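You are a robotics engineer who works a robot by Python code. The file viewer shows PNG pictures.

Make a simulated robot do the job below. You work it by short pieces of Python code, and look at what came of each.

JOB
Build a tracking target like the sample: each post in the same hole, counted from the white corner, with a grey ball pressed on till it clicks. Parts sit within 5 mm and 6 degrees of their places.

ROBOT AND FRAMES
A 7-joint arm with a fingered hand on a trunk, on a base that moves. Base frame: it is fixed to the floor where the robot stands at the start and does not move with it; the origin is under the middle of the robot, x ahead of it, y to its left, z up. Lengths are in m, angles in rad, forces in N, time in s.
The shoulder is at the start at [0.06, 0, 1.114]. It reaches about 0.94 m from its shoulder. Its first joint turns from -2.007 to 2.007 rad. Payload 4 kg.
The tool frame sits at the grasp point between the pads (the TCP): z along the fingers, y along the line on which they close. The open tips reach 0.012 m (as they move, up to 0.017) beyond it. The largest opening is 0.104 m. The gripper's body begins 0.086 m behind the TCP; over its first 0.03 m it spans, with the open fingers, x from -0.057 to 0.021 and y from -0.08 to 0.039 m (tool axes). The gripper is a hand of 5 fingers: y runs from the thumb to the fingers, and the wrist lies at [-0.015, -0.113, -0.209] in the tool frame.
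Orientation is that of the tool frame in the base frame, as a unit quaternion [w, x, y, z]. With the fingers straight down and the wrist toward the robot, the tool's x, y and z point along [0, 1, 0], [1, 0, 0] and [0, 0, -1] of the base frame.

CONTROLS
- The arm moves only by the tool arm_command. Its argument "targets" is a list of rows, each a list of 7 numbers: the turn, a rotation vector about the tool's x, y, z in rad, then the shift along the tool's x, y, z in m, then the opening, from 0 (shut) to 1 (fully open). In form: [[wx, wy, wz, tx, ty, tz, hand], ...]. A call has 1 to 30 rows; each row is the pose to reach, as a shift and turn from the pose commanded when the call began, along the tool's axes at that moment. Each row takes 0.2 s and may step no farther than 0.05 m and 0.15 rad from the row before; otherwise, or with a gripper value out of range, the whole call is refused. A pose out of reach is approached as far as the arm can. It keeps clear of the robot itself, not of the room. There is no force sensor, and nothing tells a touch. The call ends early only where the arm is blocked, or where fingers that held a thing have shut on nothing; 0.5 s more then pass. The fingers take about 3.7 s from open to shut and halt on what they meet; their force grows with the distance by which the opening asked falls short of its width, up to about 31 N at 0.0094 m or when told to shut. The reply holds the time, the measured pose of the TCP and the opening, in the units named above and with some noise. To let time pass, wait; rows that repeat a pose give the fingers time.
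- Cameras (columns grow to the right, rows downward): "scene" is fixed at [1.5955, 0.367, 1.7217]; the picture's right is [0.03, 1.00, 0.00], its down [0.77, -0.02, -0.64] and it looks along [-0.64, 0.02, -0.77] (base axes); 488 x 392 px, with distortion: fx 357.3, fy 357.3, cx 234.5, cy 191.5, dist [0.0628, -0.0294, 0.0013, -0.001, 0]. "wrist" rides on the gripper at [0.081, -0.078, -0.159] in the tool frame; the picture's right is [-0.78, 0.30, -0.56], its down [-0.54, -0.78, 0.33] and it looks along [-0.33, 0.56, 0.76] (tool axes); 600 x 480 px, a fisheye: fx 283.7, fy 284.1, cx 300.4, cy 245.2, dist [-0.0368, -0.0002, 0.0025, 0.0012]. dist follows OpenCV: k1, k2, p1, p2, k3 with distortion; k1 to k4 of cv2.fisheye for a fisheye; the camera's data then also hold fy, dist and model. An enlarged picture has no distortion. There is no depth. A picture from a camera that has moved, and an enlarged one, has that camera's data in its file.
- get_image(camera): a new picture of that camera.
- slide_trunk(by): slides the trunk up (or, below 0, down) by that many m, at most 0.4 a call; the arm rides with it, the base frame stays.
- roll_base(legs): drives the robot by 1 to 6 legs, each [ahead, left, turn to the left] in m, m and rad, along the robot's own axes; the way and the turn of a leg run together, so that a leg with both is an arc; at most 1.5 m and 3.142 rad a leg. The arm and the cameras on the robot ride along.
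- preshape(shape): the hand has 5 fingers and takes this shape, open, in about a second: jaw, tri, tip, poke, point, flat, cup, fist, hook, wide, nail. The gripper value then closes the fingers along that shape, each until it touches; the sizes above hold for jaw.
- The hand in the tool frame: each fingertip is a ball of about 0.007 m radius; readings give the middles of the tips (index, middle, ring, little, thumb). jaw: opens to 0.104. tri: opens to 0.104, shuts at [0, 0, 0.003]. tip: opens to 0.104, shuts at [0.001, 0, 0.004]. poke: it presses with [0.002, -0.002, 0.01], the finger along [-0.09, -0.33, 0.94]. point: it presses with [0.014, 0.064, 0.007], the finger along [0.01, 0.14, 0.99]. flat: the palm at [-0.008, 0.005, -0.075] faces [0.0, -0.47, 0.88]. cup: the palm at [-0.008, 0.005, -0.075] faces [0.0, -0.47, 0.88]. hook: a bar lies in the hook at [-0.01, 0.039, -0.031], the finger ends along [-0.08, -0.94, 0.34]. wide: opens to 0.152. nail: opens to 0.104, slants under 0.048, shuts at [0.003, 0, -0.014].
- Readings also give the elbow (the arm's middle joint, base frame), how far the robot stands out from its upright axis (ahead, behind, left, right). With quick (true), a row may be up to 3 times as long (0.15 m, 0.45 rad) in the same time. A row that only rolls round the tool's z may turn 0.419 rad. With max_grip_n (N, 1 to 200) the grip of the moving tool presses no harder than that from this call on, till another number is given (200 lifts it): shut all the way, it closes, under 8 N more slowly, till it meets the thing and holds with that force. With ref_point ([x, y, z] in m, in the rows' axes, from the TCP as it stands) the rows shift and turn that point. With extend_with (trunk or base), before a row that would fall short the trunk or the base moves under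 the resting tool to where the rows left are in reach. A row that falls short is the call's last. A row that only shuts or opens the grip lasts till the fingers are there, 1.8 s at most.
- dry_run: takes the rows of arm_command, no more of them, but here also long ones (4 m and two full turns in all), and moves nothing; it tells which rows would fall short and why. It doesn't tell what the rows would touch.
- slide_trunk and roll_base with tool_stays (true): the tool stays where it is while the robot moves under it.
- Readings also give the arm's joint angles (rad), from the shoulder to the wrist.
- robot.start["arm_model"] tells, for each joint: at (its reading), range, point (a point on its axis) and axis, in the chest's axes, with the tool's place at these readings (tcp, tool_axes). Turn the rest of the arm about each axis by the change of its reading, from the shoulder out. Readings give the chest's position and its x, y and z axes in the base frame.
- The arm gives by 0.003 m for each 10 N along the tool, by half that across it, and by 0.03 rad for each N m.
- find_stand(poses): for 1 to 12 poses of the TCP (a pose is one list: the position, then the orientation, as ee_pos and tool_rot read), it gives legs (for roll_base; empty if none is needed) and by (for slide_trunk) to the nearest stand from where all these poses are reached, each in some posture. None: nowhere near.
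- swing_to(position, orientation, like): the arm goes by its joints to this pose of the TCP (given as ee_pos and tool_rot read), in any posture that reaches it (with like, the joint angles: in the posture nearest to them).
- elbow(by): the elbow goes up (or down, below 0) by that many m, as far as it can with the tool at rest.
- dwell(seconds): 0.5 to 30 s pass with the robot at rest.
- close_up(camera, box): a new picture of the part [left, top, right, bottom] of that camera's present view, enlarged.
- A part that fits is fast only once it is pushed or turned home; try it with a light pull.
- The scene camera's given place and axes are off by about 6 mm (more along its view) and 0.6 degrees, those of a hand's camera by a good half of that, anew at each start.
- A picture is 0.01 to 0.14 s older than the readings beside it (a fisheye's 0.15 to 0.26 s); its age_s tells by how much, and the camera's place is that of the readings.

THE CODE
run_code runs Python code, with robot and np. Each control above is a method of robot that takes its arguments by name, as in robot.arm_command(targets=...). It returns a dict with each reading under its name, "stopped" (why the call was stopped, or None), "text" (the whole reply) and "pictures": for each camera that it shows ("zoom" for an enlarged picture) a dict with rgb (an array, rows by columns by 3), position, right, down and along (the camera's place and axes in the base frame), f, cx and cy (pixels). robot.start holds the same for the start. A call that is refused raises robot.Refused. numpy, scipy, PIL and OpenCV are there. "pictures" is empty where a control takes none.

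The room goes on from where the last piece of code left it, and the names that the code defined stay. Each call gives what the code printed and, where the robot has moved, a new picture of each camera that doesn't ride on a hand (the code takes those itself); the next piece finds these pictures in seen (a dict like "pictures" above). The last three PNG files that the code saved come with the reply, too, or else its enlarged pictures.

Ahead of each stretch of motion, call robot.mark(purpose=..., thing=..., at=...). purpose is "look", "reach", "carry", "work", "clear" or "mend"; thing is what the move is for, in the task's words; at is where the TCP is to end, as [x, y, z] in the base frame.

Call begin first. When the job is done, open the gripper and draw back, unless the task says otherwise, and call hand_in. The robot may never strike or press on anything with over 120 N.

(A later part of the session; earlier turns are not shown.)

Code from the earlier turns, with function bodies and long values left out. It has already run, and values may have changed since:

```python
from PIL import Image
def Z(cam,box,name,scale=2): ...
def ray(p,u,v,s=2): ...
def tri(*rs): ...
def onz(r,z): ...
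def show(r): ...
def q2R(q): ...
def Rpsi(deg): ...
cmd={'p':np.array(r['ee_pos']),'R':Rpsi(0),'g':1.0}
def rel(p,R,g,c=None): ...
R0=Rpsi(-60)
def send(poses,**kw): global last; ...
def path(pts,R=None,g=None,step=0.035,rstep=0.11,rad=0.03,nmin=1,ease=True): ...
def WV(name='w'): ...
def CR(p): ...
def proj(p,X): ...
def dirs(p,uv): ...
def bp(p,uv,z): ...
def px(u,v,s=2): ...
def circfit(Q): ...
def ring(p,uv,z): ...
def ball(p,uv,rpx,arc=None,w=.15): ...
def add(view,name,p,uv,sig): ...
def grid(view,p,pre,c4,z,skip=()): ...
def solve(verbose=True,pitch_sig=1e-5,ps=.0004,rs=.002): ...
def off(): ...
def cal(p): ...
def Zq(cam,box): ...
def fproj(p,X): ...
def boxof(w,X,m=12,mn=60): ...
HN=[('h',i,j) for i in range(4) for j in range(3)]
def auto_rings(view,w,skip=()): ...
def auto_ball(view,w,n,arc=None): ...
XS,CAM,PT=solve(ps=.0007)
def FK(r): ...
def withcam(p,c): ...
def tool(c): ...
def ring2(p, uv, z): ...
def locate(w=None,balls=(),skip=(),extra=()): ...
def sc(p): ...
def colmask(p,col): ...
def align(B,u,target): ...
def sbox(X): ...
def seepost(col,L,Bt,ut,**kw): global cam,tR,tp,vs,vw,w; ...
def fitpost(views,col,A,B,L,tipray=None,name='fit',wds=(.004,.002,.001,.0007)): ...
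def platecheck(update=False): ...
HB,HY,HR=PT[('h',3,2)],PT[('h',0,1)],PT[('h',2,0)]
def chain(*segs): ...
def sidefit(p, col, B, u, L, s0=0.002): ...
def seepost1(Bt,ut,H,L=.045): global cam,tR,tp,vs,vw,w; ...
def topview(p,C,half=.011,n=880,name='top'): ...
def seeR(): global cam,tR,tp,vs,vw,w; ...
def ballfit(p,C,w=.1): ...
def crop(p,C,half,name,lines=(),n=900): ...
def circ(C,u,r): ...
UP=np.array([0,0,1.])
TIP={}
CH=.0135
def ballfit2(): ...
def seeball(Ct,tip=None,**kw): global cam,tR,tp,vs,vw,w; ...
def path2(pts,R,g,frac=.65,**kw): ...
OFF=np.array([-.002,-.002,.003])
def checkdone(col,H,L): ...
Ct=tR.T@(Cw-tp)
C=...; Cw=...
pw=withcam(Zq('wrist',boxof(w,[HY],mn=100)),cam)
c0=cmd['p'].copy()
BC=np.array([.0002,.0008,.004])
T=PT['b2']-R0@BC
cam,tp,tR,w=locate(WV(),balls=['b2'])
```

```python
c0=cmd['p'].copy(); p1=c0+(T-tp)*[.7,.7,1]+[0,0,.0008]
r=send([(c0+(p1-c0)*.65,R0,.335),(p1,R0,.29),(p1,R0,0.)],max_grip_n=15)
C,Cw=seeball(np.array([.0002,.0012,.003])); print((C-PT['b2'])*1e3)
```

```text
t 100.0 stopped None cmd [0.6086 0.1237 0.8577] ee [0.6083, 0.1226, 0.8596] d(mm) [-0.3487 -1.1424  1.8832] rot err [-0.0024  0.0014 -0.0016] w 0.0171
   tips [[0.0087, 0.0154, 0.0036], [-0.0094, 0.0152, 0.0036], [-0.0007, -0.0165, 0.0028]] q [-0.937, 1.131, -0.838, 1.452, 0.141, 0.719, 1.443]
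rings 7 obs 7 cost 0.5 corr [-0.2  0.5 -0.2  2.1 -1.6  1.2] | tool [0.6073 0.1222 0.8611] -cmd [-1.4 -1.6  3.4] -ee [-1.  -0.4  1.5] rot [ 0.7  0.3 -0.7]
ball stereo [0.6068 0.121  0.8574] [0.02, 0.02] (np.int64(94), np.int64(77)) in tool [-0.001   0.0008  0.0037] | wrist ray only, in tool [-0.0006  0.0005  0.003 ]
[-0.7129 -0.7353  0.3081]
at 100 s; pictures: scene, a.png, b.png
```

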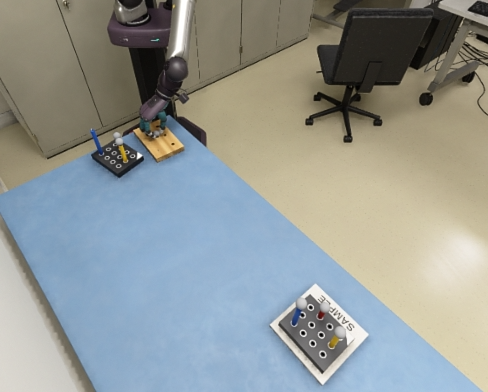

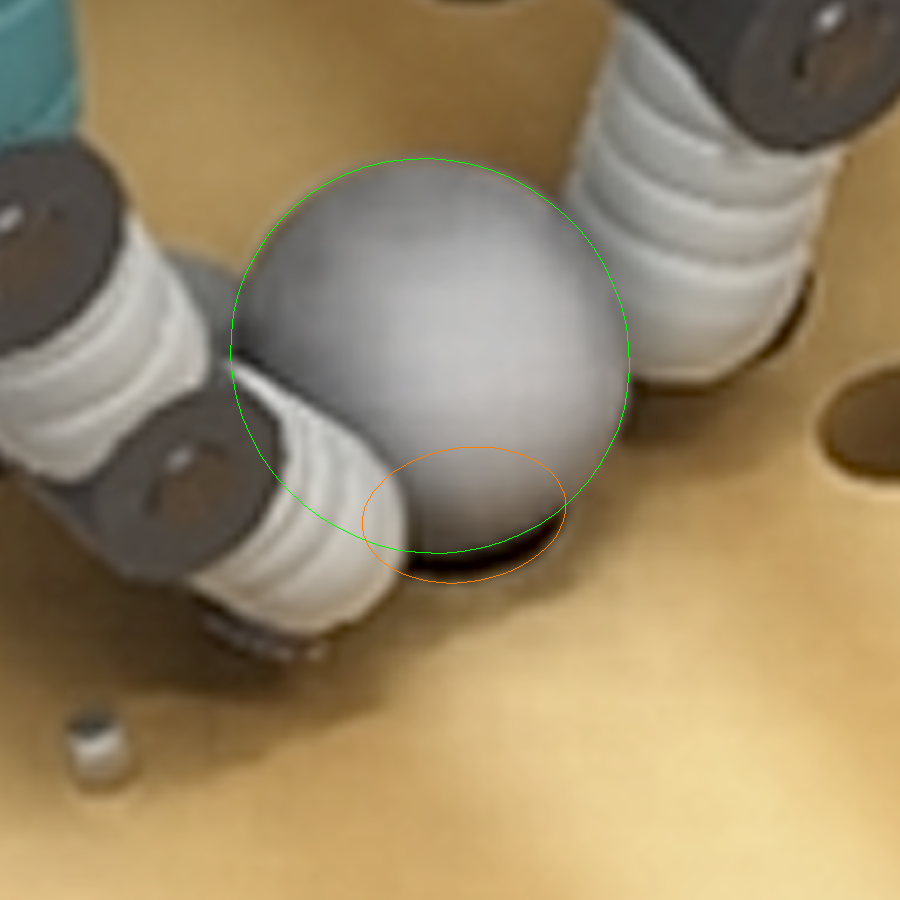

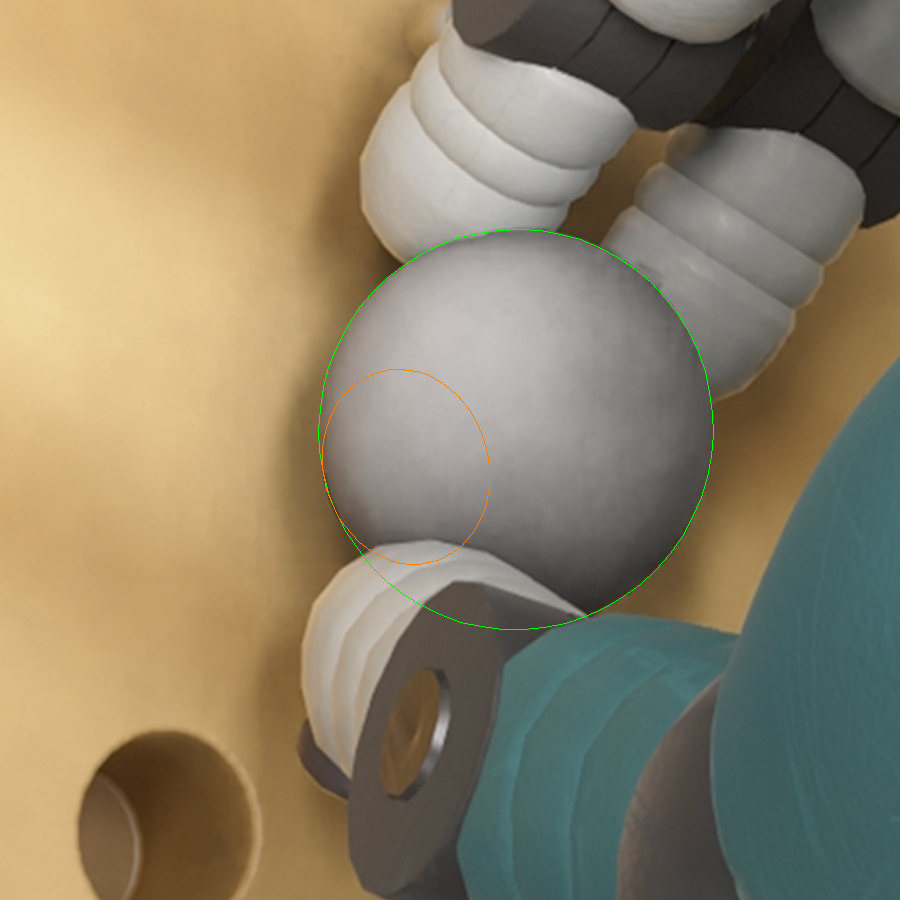

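```python
Ct=tR.T@(C-tp)
dlt=TIP['B']+UP*CH-C; c0=cmd['p'].copy(); e=np.array([.0003,.0015,-.0003])
robot.mark(purpose='carry',thing='grey ball',at=(tp+dlt-UP*.0068).tolist())
r=send(chain(lambda:path([c0+[0,0,.118],c0+dlt+e+[0,0,.026],c0+dlt+e+[0,0,.0045]],step=.021,rad=.05),[(c0+dlt+e+[0,0,.0033],R0,0.),(c0+dlt+e+[0,0,.003],R0,0.)]))
C,Cw=seeball(Ct,TIP['B'])
```

```text
t 103.9 stopped None cmd [ 0.6964 -0.0538  0.9752] ee [0.6954, -0.0555, 0.9754] d(mm) [-1.0275 -1.6868  0.202 ] rot err [-0.0014 -0.0024  0.0003] w 0.0171
   tips [[0.0087, 0.0154, 0.0036], [-0.0094, 0.0152, 0.0036], [-0.0007, -0.0165, 0.0028]] q [-0.508, 0.972, -0.822, 1.248, 0.108, 0.782, 1.059]
rings 7 obs 7 cost 0.2 corr [-0.6 -0.5  0.  -0.3  0.3 -1.2] | tool [ 0.6948 -0.0555  0.9792] -cmd [-1.7 -1.7  4. ] -ee [-0.6 -0.   3.8] rot [-0.7 -3.8  0.3]
ball stereo [ 0.6943 -0.0566  0.9756] [0.06, 0.06] (np.int64(87), np.int64(92)) in tool [-0.0009  0.0007  0.0036] | wrist ray only, in tool [-0.001   0.0008  0.0037]
socket-tip: stereo [0.05   1.5273 3.4105] wrist [0.0178 1.3774 3.2945] scene [-0.0484  1.5283  3.2898]
at 104 s; pictures: scene, a.png, b.png
```

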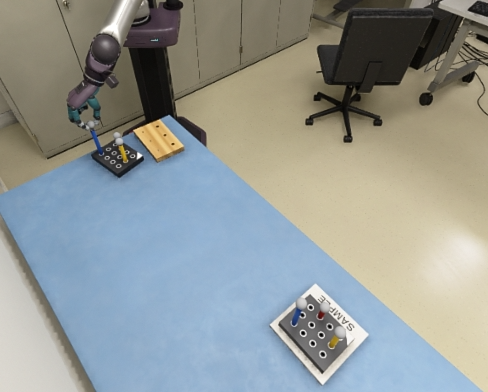

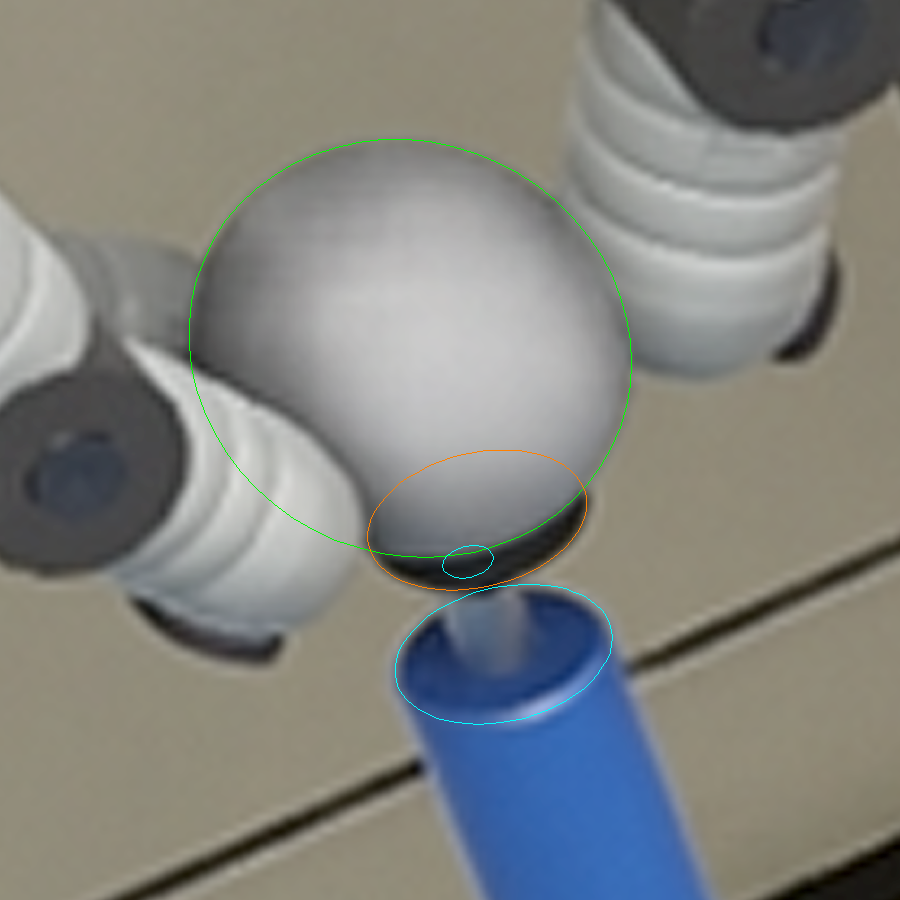

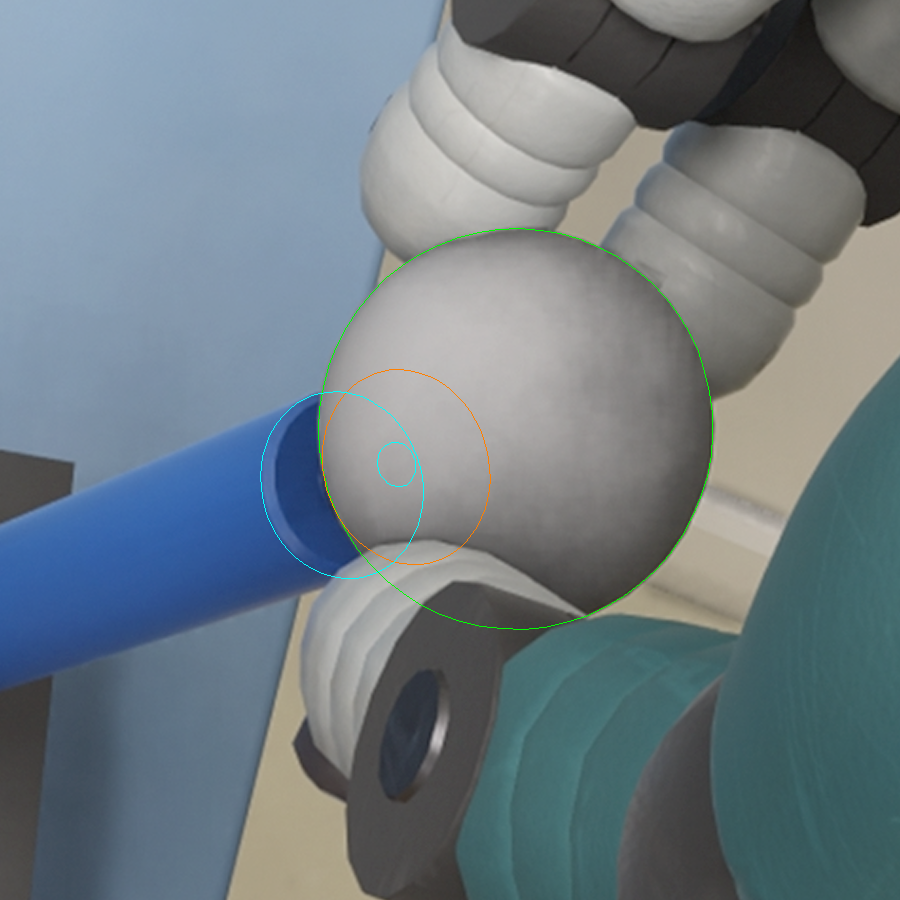

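```python
c0=cmd['p']+[0,-.0014,0]
r=send([(c0-UP*h,R0,0.) for h in(.0016,.0024,.0026)])
C,Cw=seeball(Ct,TIP['B']); d=C-UP*CH-TIP['B']
if np.linalg.norm(d[:2])<.0009:
    c0=cmd['p']-d*[.7,.7,0]; H=d[2]+.0055
    robot.mark(purpose='work',thing='grey ball',at=(tp-UP*(H+.0013)).tolist())
    r=send([(c0-UP*H*k,R0,0.) for k in(.15,.42,.72,.93,1)])
    C,Cw=seeball(Ct,TIP['B'])
```

```text
t 104.8 stopped None cmd [ 0.6964 -0.0552  0.9726] ee [0.6965, -0.0558, 0.9743] d(mm) [ 0.0725 -0.5868  1.702 ] rot err [ 0.0005 -0.0019 -0.0016] w 0.0171
   tips [[0.0087, 0.0154, 0.0036], [-0.009, 0.0154, 0.0033], [-0.0001, -0.0155, 0.0027]] q [-0.503, 0.977, -0.819, 1.244, 0.11, 0.778, 1.059]
rings 7 obs 7 cost 0.4 corr [-1.  -1.  -0.6 -0.3  0.7  1. ] | tool [ 0.6957 -0.0575  0.9759] -cmd [-0.7 -2.3  3.3] -ee [-0.8 -1.7  1.6] rot [-0.3 -4.9 -0.5]
ball stereo [ 0.6951 -0.0593  0.9717] [0.23, 0.23] (np.int64(75), np.int64(87)) in tool [-0.0014  0.0012  0.0042] | wrist ray only, in tool [-0.001   0.0008  0.0037]
socket-tip: stereo [ 0.864  -1.1859 -0.5123] wrist [ 0.9955 -0.5795 -0.0209] scene [ 1.2739 -1.1743 -0.0204]
at 105 s; pictures: scene, a.png, b.png
```

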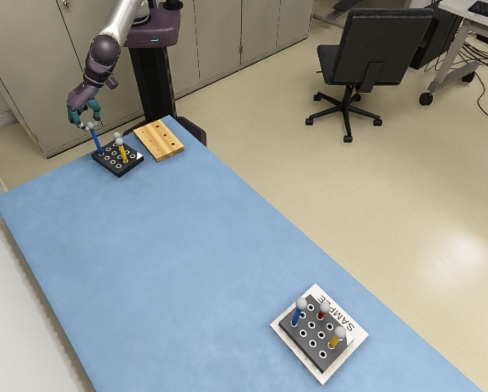

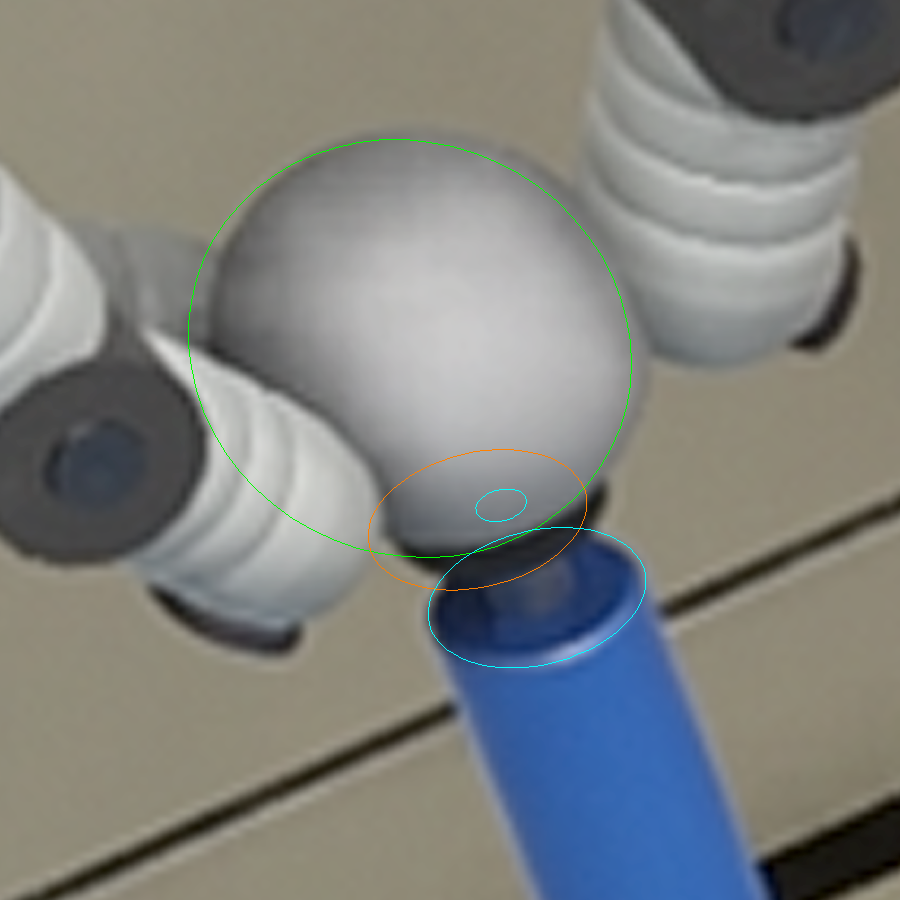

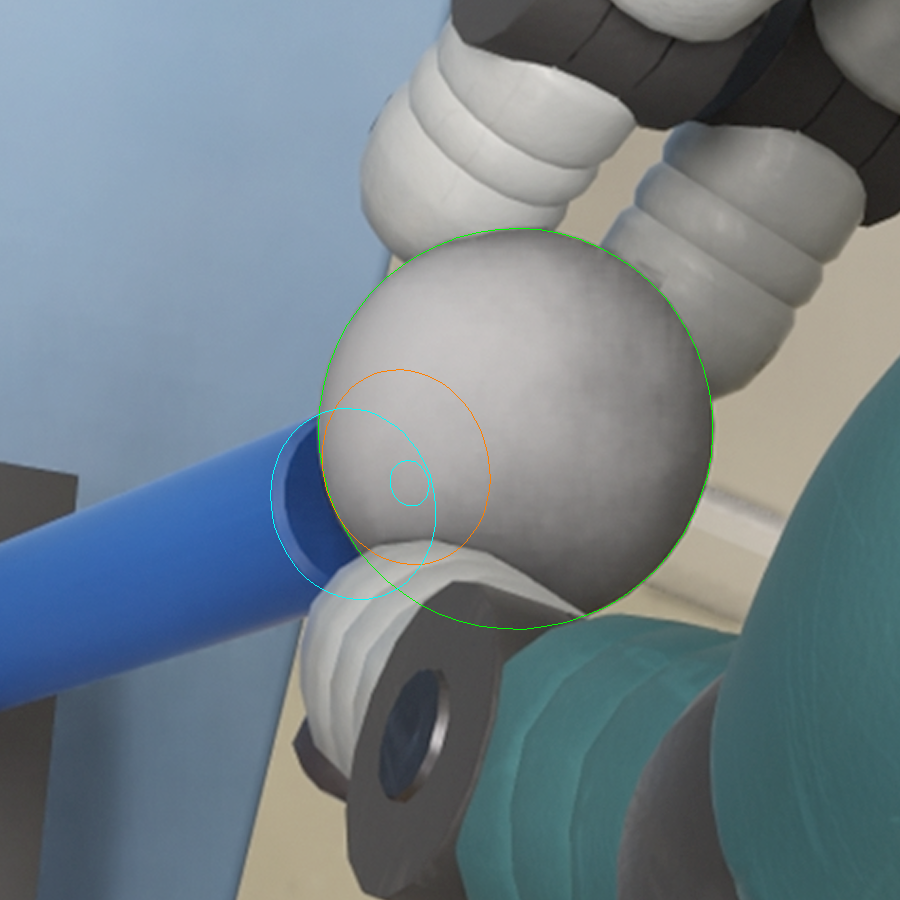

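```python
c0=cmd['p']+[-.0006,.0002,0]; H=.0055
robot.mark(purpose='work',thing='grey ball',at=(tp-UP*(H+.0013)).tolist())
r=send([(c0-UP*H*k,R0,0.) for k in(.1,.4,.72,.93,1)])
C,Cw=seeball(Ct,TIP['B'])
```

```text
t 106.1 stopped None cmd [ 0.6958 -0.055   0.9671] ee [0.694, -0.0561, 0.9689] d(mm) [-1.8275 -1.0868  1.802 ] rot err [ 0.001  -0.0039 -0.0016] w 0.0169
   tips [[0.0087, 0.0154, 0.0036], [-0.009, 0.0154, 0.0033], [-0.0001, -0.0155, 0.0027]] q [-0.506, 0.983, -0.819, 1.255, 0.112, 0.766, 1.065]
rings 7 obs 7 cost 0.4 corr [-0.7 -0.2  1.1 -0.4  0.5  1.4] | tool [ 0.6943 -0.057   0.9709] -cmd [-1.5 -2.   3.8] -ee [ 0.3 -0.9  2. ] rot [ 0.6 -3.4 -0.6]
ball stereo [ 0.6939 -0.0589  0.9664] [0.16, 0.16] (np.int64(79), np.int64(94)) in tool [-0.0013  0.0014  0.0045] | wrist ray only, in tool [-0.0008  0.0009  0.0038]
socket-tip: stereo [-0.397  -0.778  -5.8196] wrist [-0.2258 -0.0612 -5.0304] scene [ 0.1956 -0.6246 -5.2176]
at 106 s; pictures: scene, a.png, b.png
```

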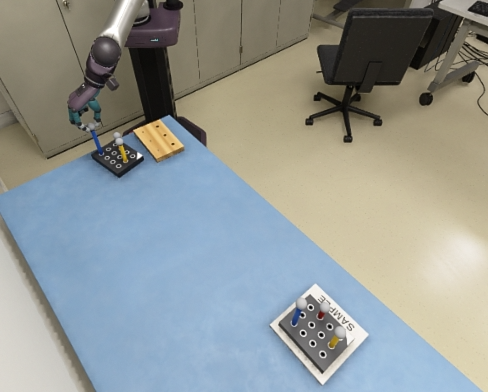

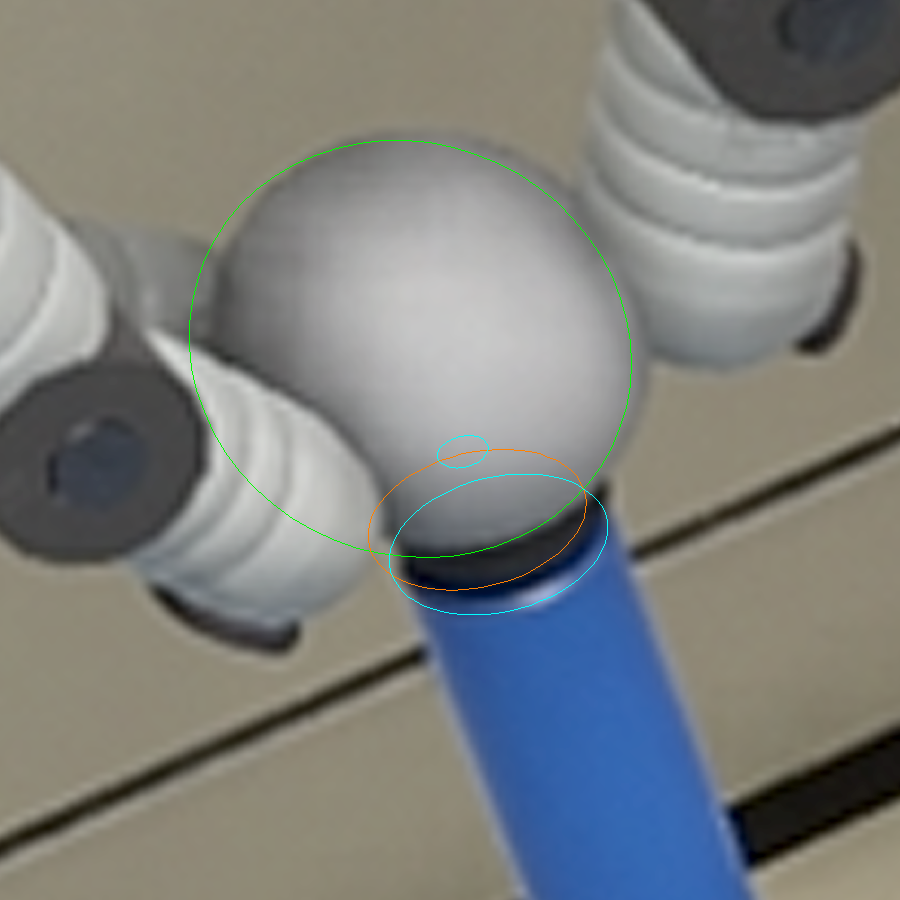

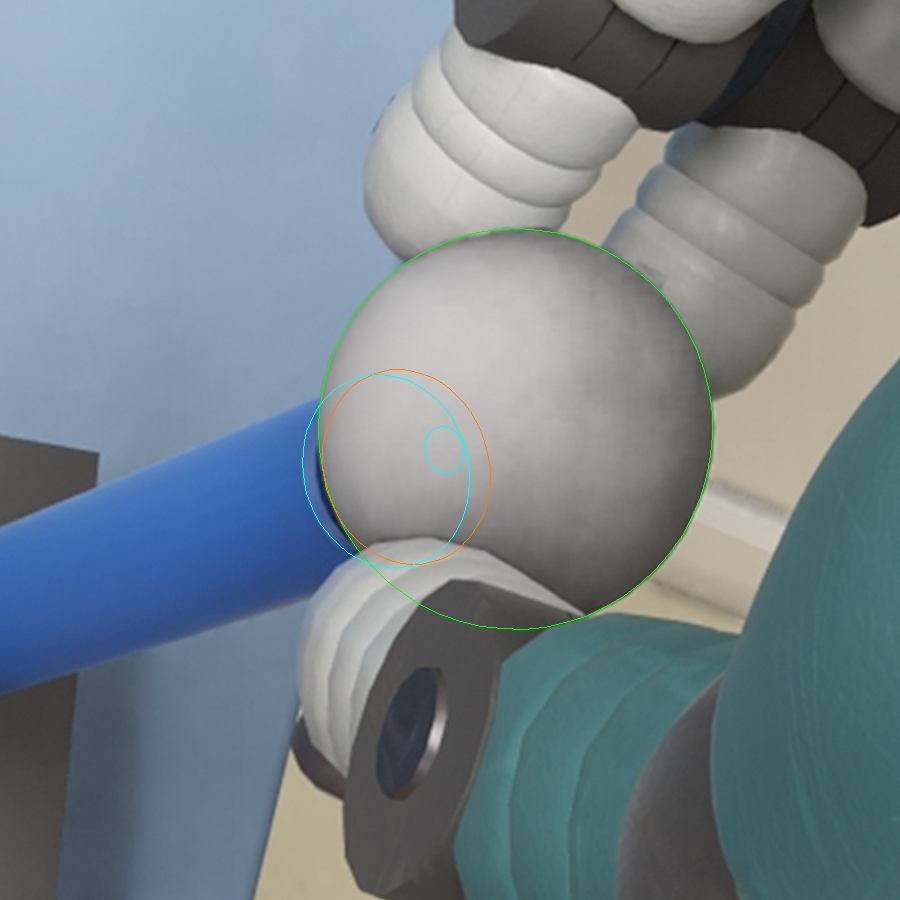

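```python
c0=cmd['p']+[-.0003,0,0]
r=send([(c0-UP*h,R0,0.) for h in(.0015,.0035,.006,.0078,.0088)],max_grip_n=26)
C,Cw=seeball(Ct,TIP['B'])
if (Cw-UP*CH-TIP['B'])[2]<-.0064 and (tR.T@(C-tp))[2]>-.001:
    r=send([(c0+UP*h,R0,0.) for h in(-.0045,-.0005,.0025,.0032)])
    C,Cw=seeball(Ct,TIP['B'])
pw=withcam(Zq('wrist',boxof(w,[HB],mn=100)),cam); topview(pw,HB); platecheck()
```

```text
t 107.3 stopped None cmd [ 0.6955 -0.055   0.9583] ee [0.6948, -0.057, 0.9656] d(mm) [-0.7275 -1.9868  7.302 ] rot err [-0.0037 -0.0093  0.0003] w 0.0151
   tips [[0.0093, 0.0146, 0.0039], [-0.0078, 0.0146, 0.0035], [-0.0005, -0.0142, 0.0022]] q [-0.504, 0.99, -0.817, 1.258, 0.112, 0.75, 1.068]
rings 7 obs 7 cost 0.4 corr [-1.4 -0.4 -0.5  0.1  0.6  1.1] | tool [ 0.6939 -0.0583  0.9678] -cmd [-1.6 -3.2  9.5] -ee [-0.9 -1.3  2.2] rot [-2.5 -9.7  0.4]
ball stereo [ 0.6943 -0.0597  0.9644] [0.1, 0.1] (np.int64(87), np.int64(87)) in tool [-0.0004  0.0014  0.0034] | wrist ray only, in tool [-0.0005  0.0014  0.0036]
socket-tip: stereo [-0.0232 -1.6042 -7.7984] wrist [-0.0414 -1.6338 -8.0219] scene [-0.1472 -1.7403 -7.8379]
t 108.4 stopped None cmd [ 0.6955 -0.055   0.9703] ee [0.6938, -0.0574, 0.97] d(mm) [-1.7275 -2.3868 -0.298 ] rot err [-0.0014 -0.0025 -0.0036] w 0.0149
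   tips [[0.0093, 0.0146, 0.0039], [-0.0078, 0.0146, 0.0035], [-0.0005, -0.0142, 0.0022]] q [-0.506, 0.979, -0.819, 1.258, 0.108, 0.764, 1.063]
rings 7 obs 7 cost 0.5 corr [-1.  -0.9 -1.4 -0.3  0.4  0.6] | tool [ 0.6935 -0.0583  0.9705] -cmd [-2.  -3.3  0.2] -ee [-0.3 -0.9  0.5] rot [-0.9 -4.1 -0.4]
ball stereo [ 0.6941 -0.0588  0.9684] [0.32, 0.32] (np.int64(80), np.int64(89)) in tool [0.0002 0.0007 0.0021] | wrist ray only, in tool [-0.0003  0.0012  0.0038]
socket-tip: stereo [-0.1724 -0.7271 -3.8261] wrist [-0.4019 -1.4611 -5.4976] scene [-1.2291 -1.4716 -4.5086]
plate rings 7 shift mm [ 0.002  -0.0047] turn deg -0.01
at 108 s; pictures: scene, a.png, b.png, top.png
```

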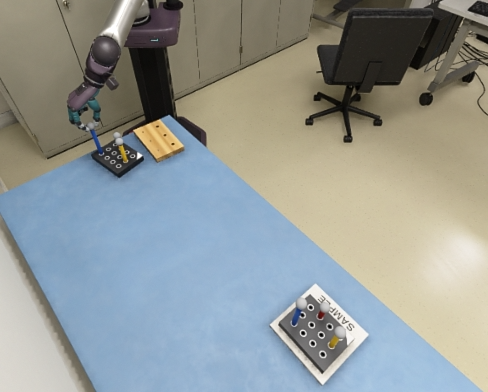

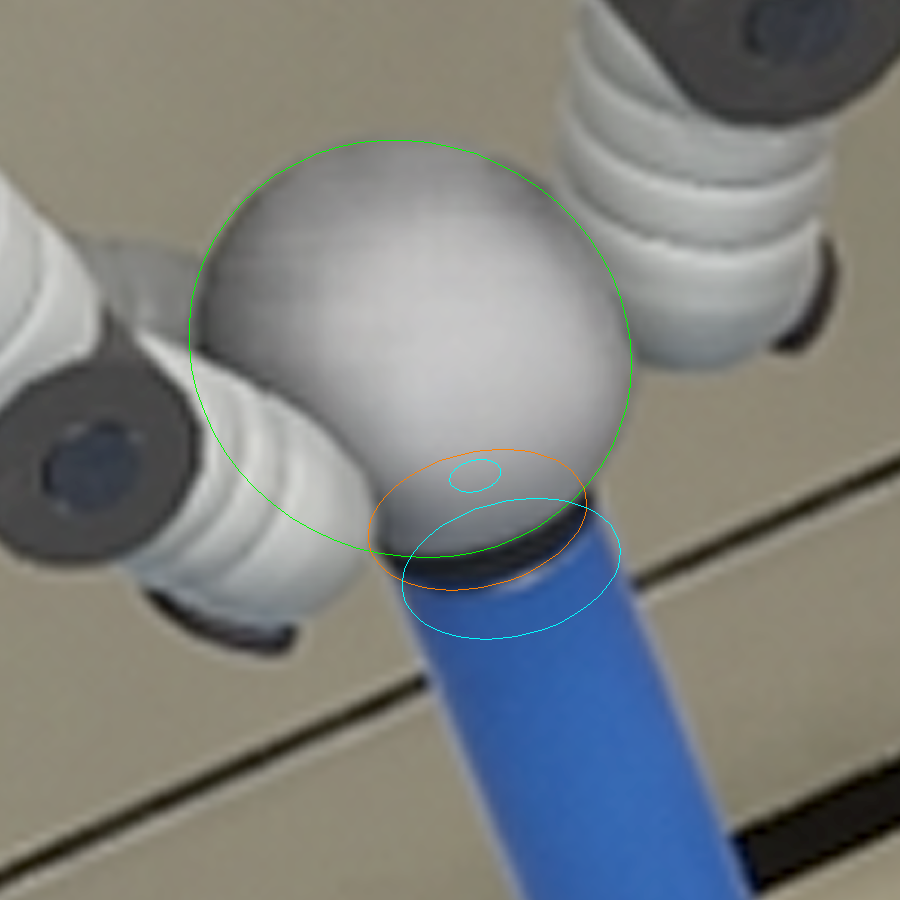

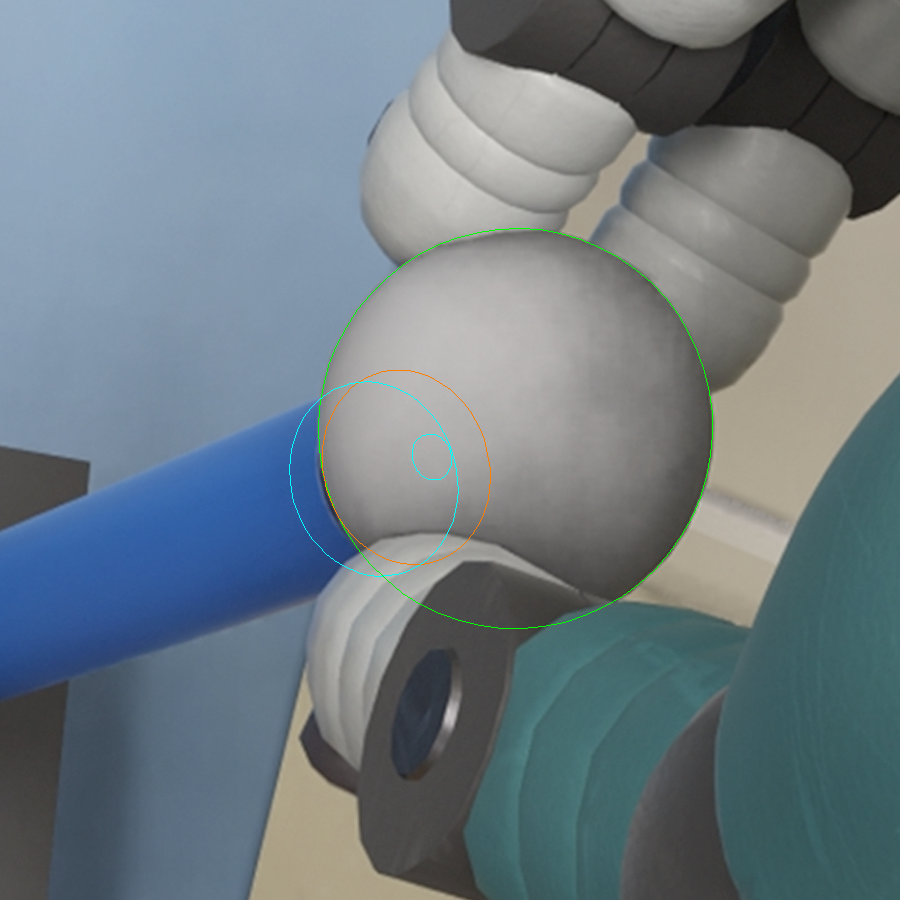

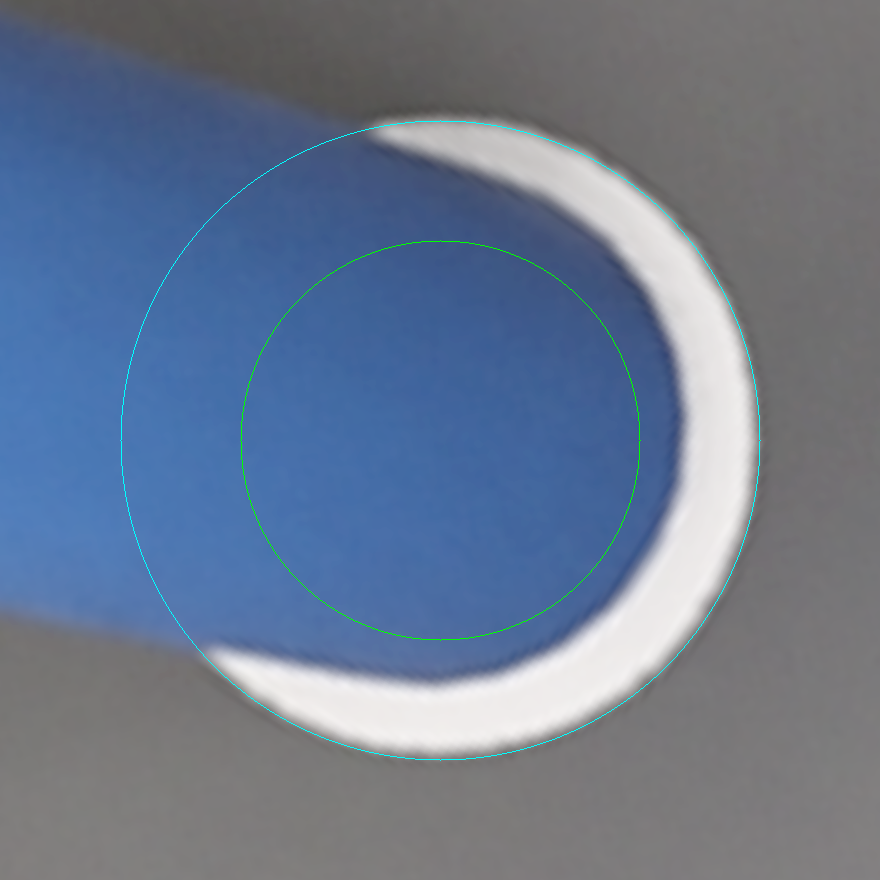

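```python
crop(sc(Zq('scene',sbox(HB))),HB,.02,'foot',[(circ(HB,UP,.0065),(0,255,0))])
c0=cmd['p']+[0,.0005,0]
r=send([(c0-UP*h,R0,0.) for h in(.003,.006,.0078)],max_grip_n=15)
c0=cmd['p'].copy()
robot.mark(purpose='clear',thing='grey ball',at=[.60,.05,1.05])
r=send(chain([(c0+UP*.0008,R0,.19),(c0+UP*.0008,R0,.33)],lambda:path([c0+[0,0,.07],[.602,.052,1.047]],g=1.,step=.014,rad=.03)))
platecheck()
cam,tp,tR,w=locate()
for col,H,L in(('R',HR,.045),('Y',HY,.075),('B',HB,.105)):
    checkdone(col,H,L)
_=Z('scene',[70,95,195,185],'a'); _=Z('wrist',boxof(w,[PT[n] for n in HN]+[HB+UP*.135,HY+UP*.105],m=22),'b'); Image.open('foot.png').save('foot2.png')
```

```text
t 109.3 stopped None cmd [ 0.6955 -0.0545  0.9625] ee [0.6938, -0.0567, 0.9667] d(mm) [-1.7275 -2.1868  4.202 ] rot err [ 0.0016 -0.0058  0.0003] w 0.0154
   tips [[0.0093, 0.0159, 0.0046], [-0.0095, 0.0145, 0.0027], [0.0011, -0.0157, 0.0034]] q [-0.504, 0.986, -0.817, 1.258, 0.11, 0.757, 1.066]
t 113.9 stopped None cmd [0.602 0.052 1.047] ee [0.6005, 0.0486, 1.0483] d(mm) [-1.5 -3.4  1.3] rot err [-0.0009 -0.0044  0.0003] w 0.1037
   tips [[0.0085, 0.0591, 0.0036], [-0.01, 0.0592, 0.0042], [0.0006, -0.0588, 0.0016]] q [-0.93, 0.738, -0.99, 1.513, -0.002, 0.902, 1.216]
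plate rings 7 shift mm [ 0.0015 -0.0047] turn deg -0.01
rings 6 obs 6 cost 0.5 corr [ 0.5  0.2 -1.   0.2 -0.9  2.1] | tool [0.601  0.0478 1.051 ] -cmd [-1.  -4.2  4. ] -ee [ 0.5 -0.8  2.7] rot [-0.2 -6.2  0.5]
R ball - place (mm) [ 0.4034  0.035  -0.2689] [0.1, 0.1] 93 98
Y ball - place (mm) [ 0.132  -0.0617 -0.0506] [0.08, 0.08] 115 116
B ball - place (mm) [-0.2497  0.4298  0.0875] [0.1, 0.1] 101 114
a 1416.6 643.6 399.1 (392, 488, 3)
b 941.6 594.5 370.7 (600, 600, 3)
at 114 s; pictures: scene, a.png, b.png, foot2.png
```

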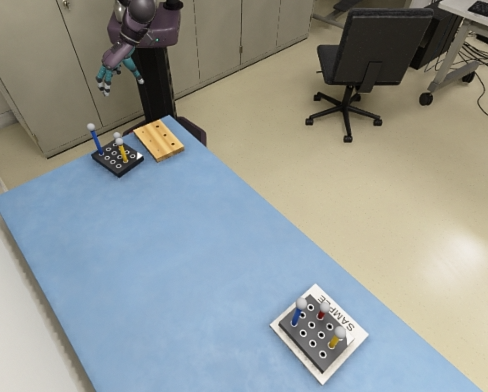

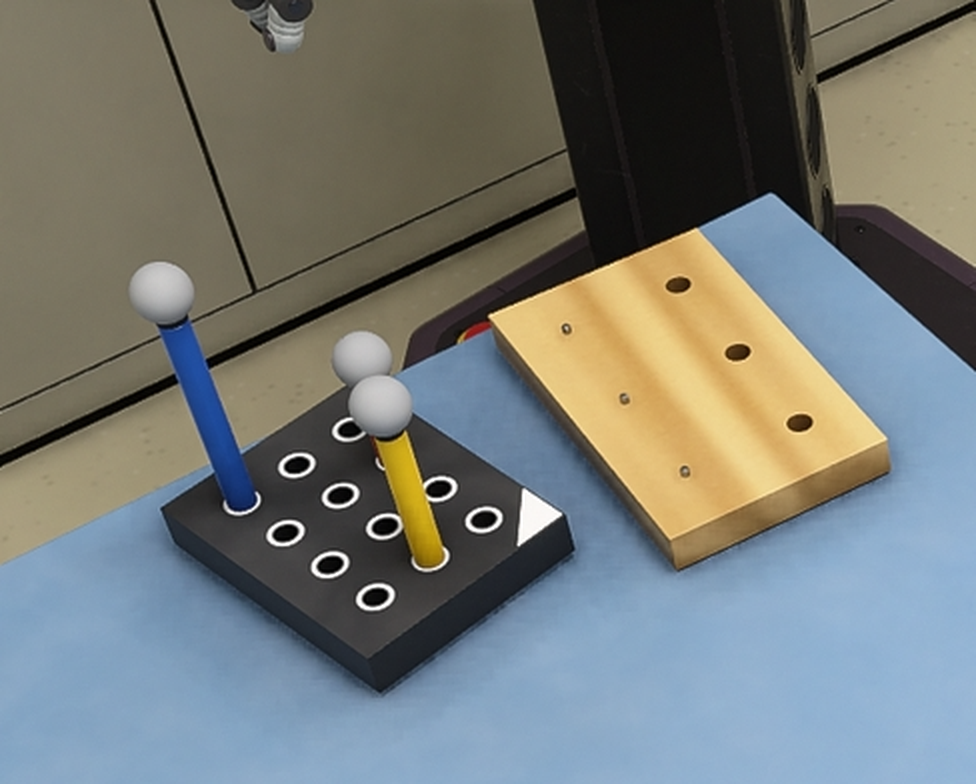

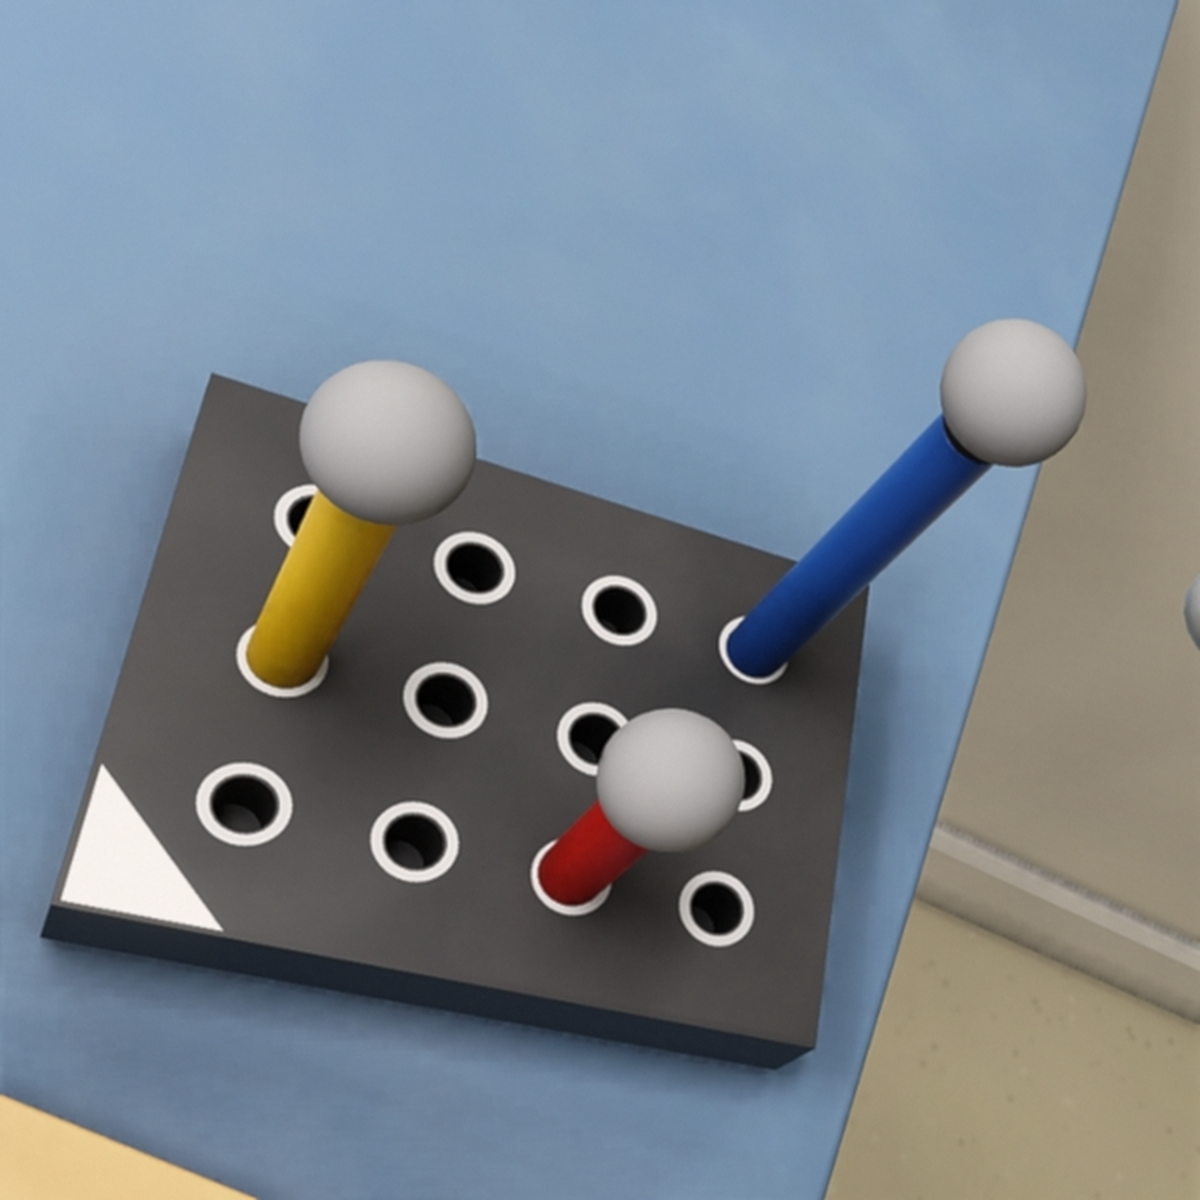

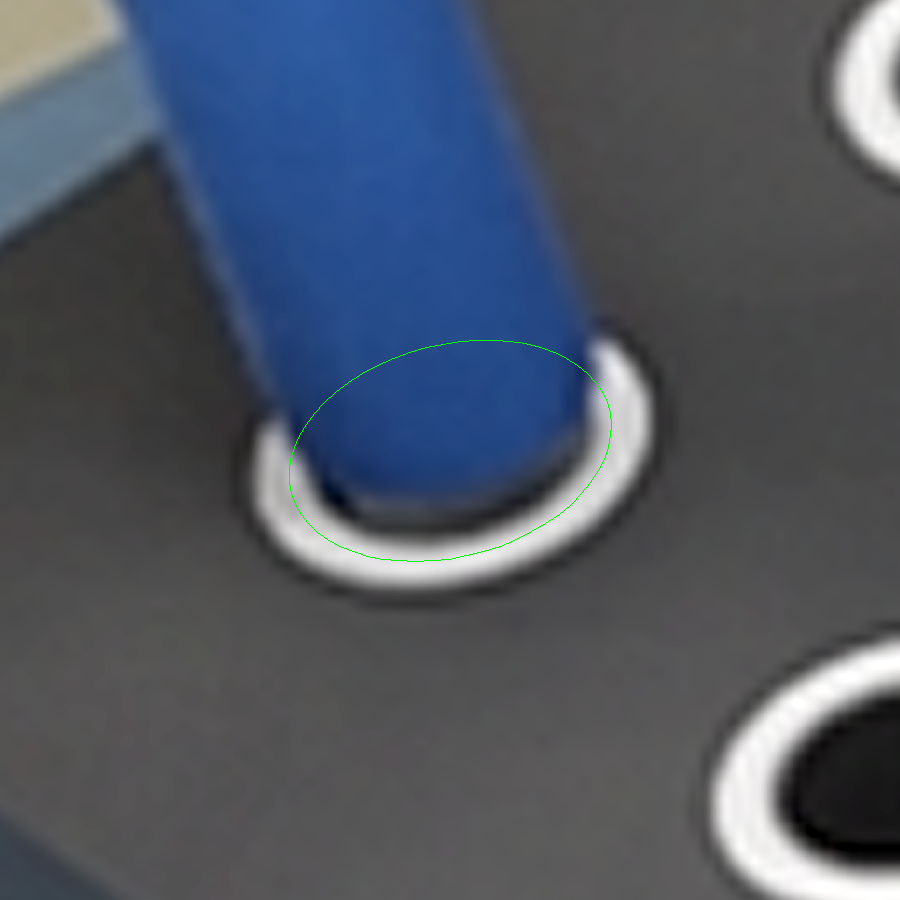

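Request:
hand_in()

```text
Handed in.
```

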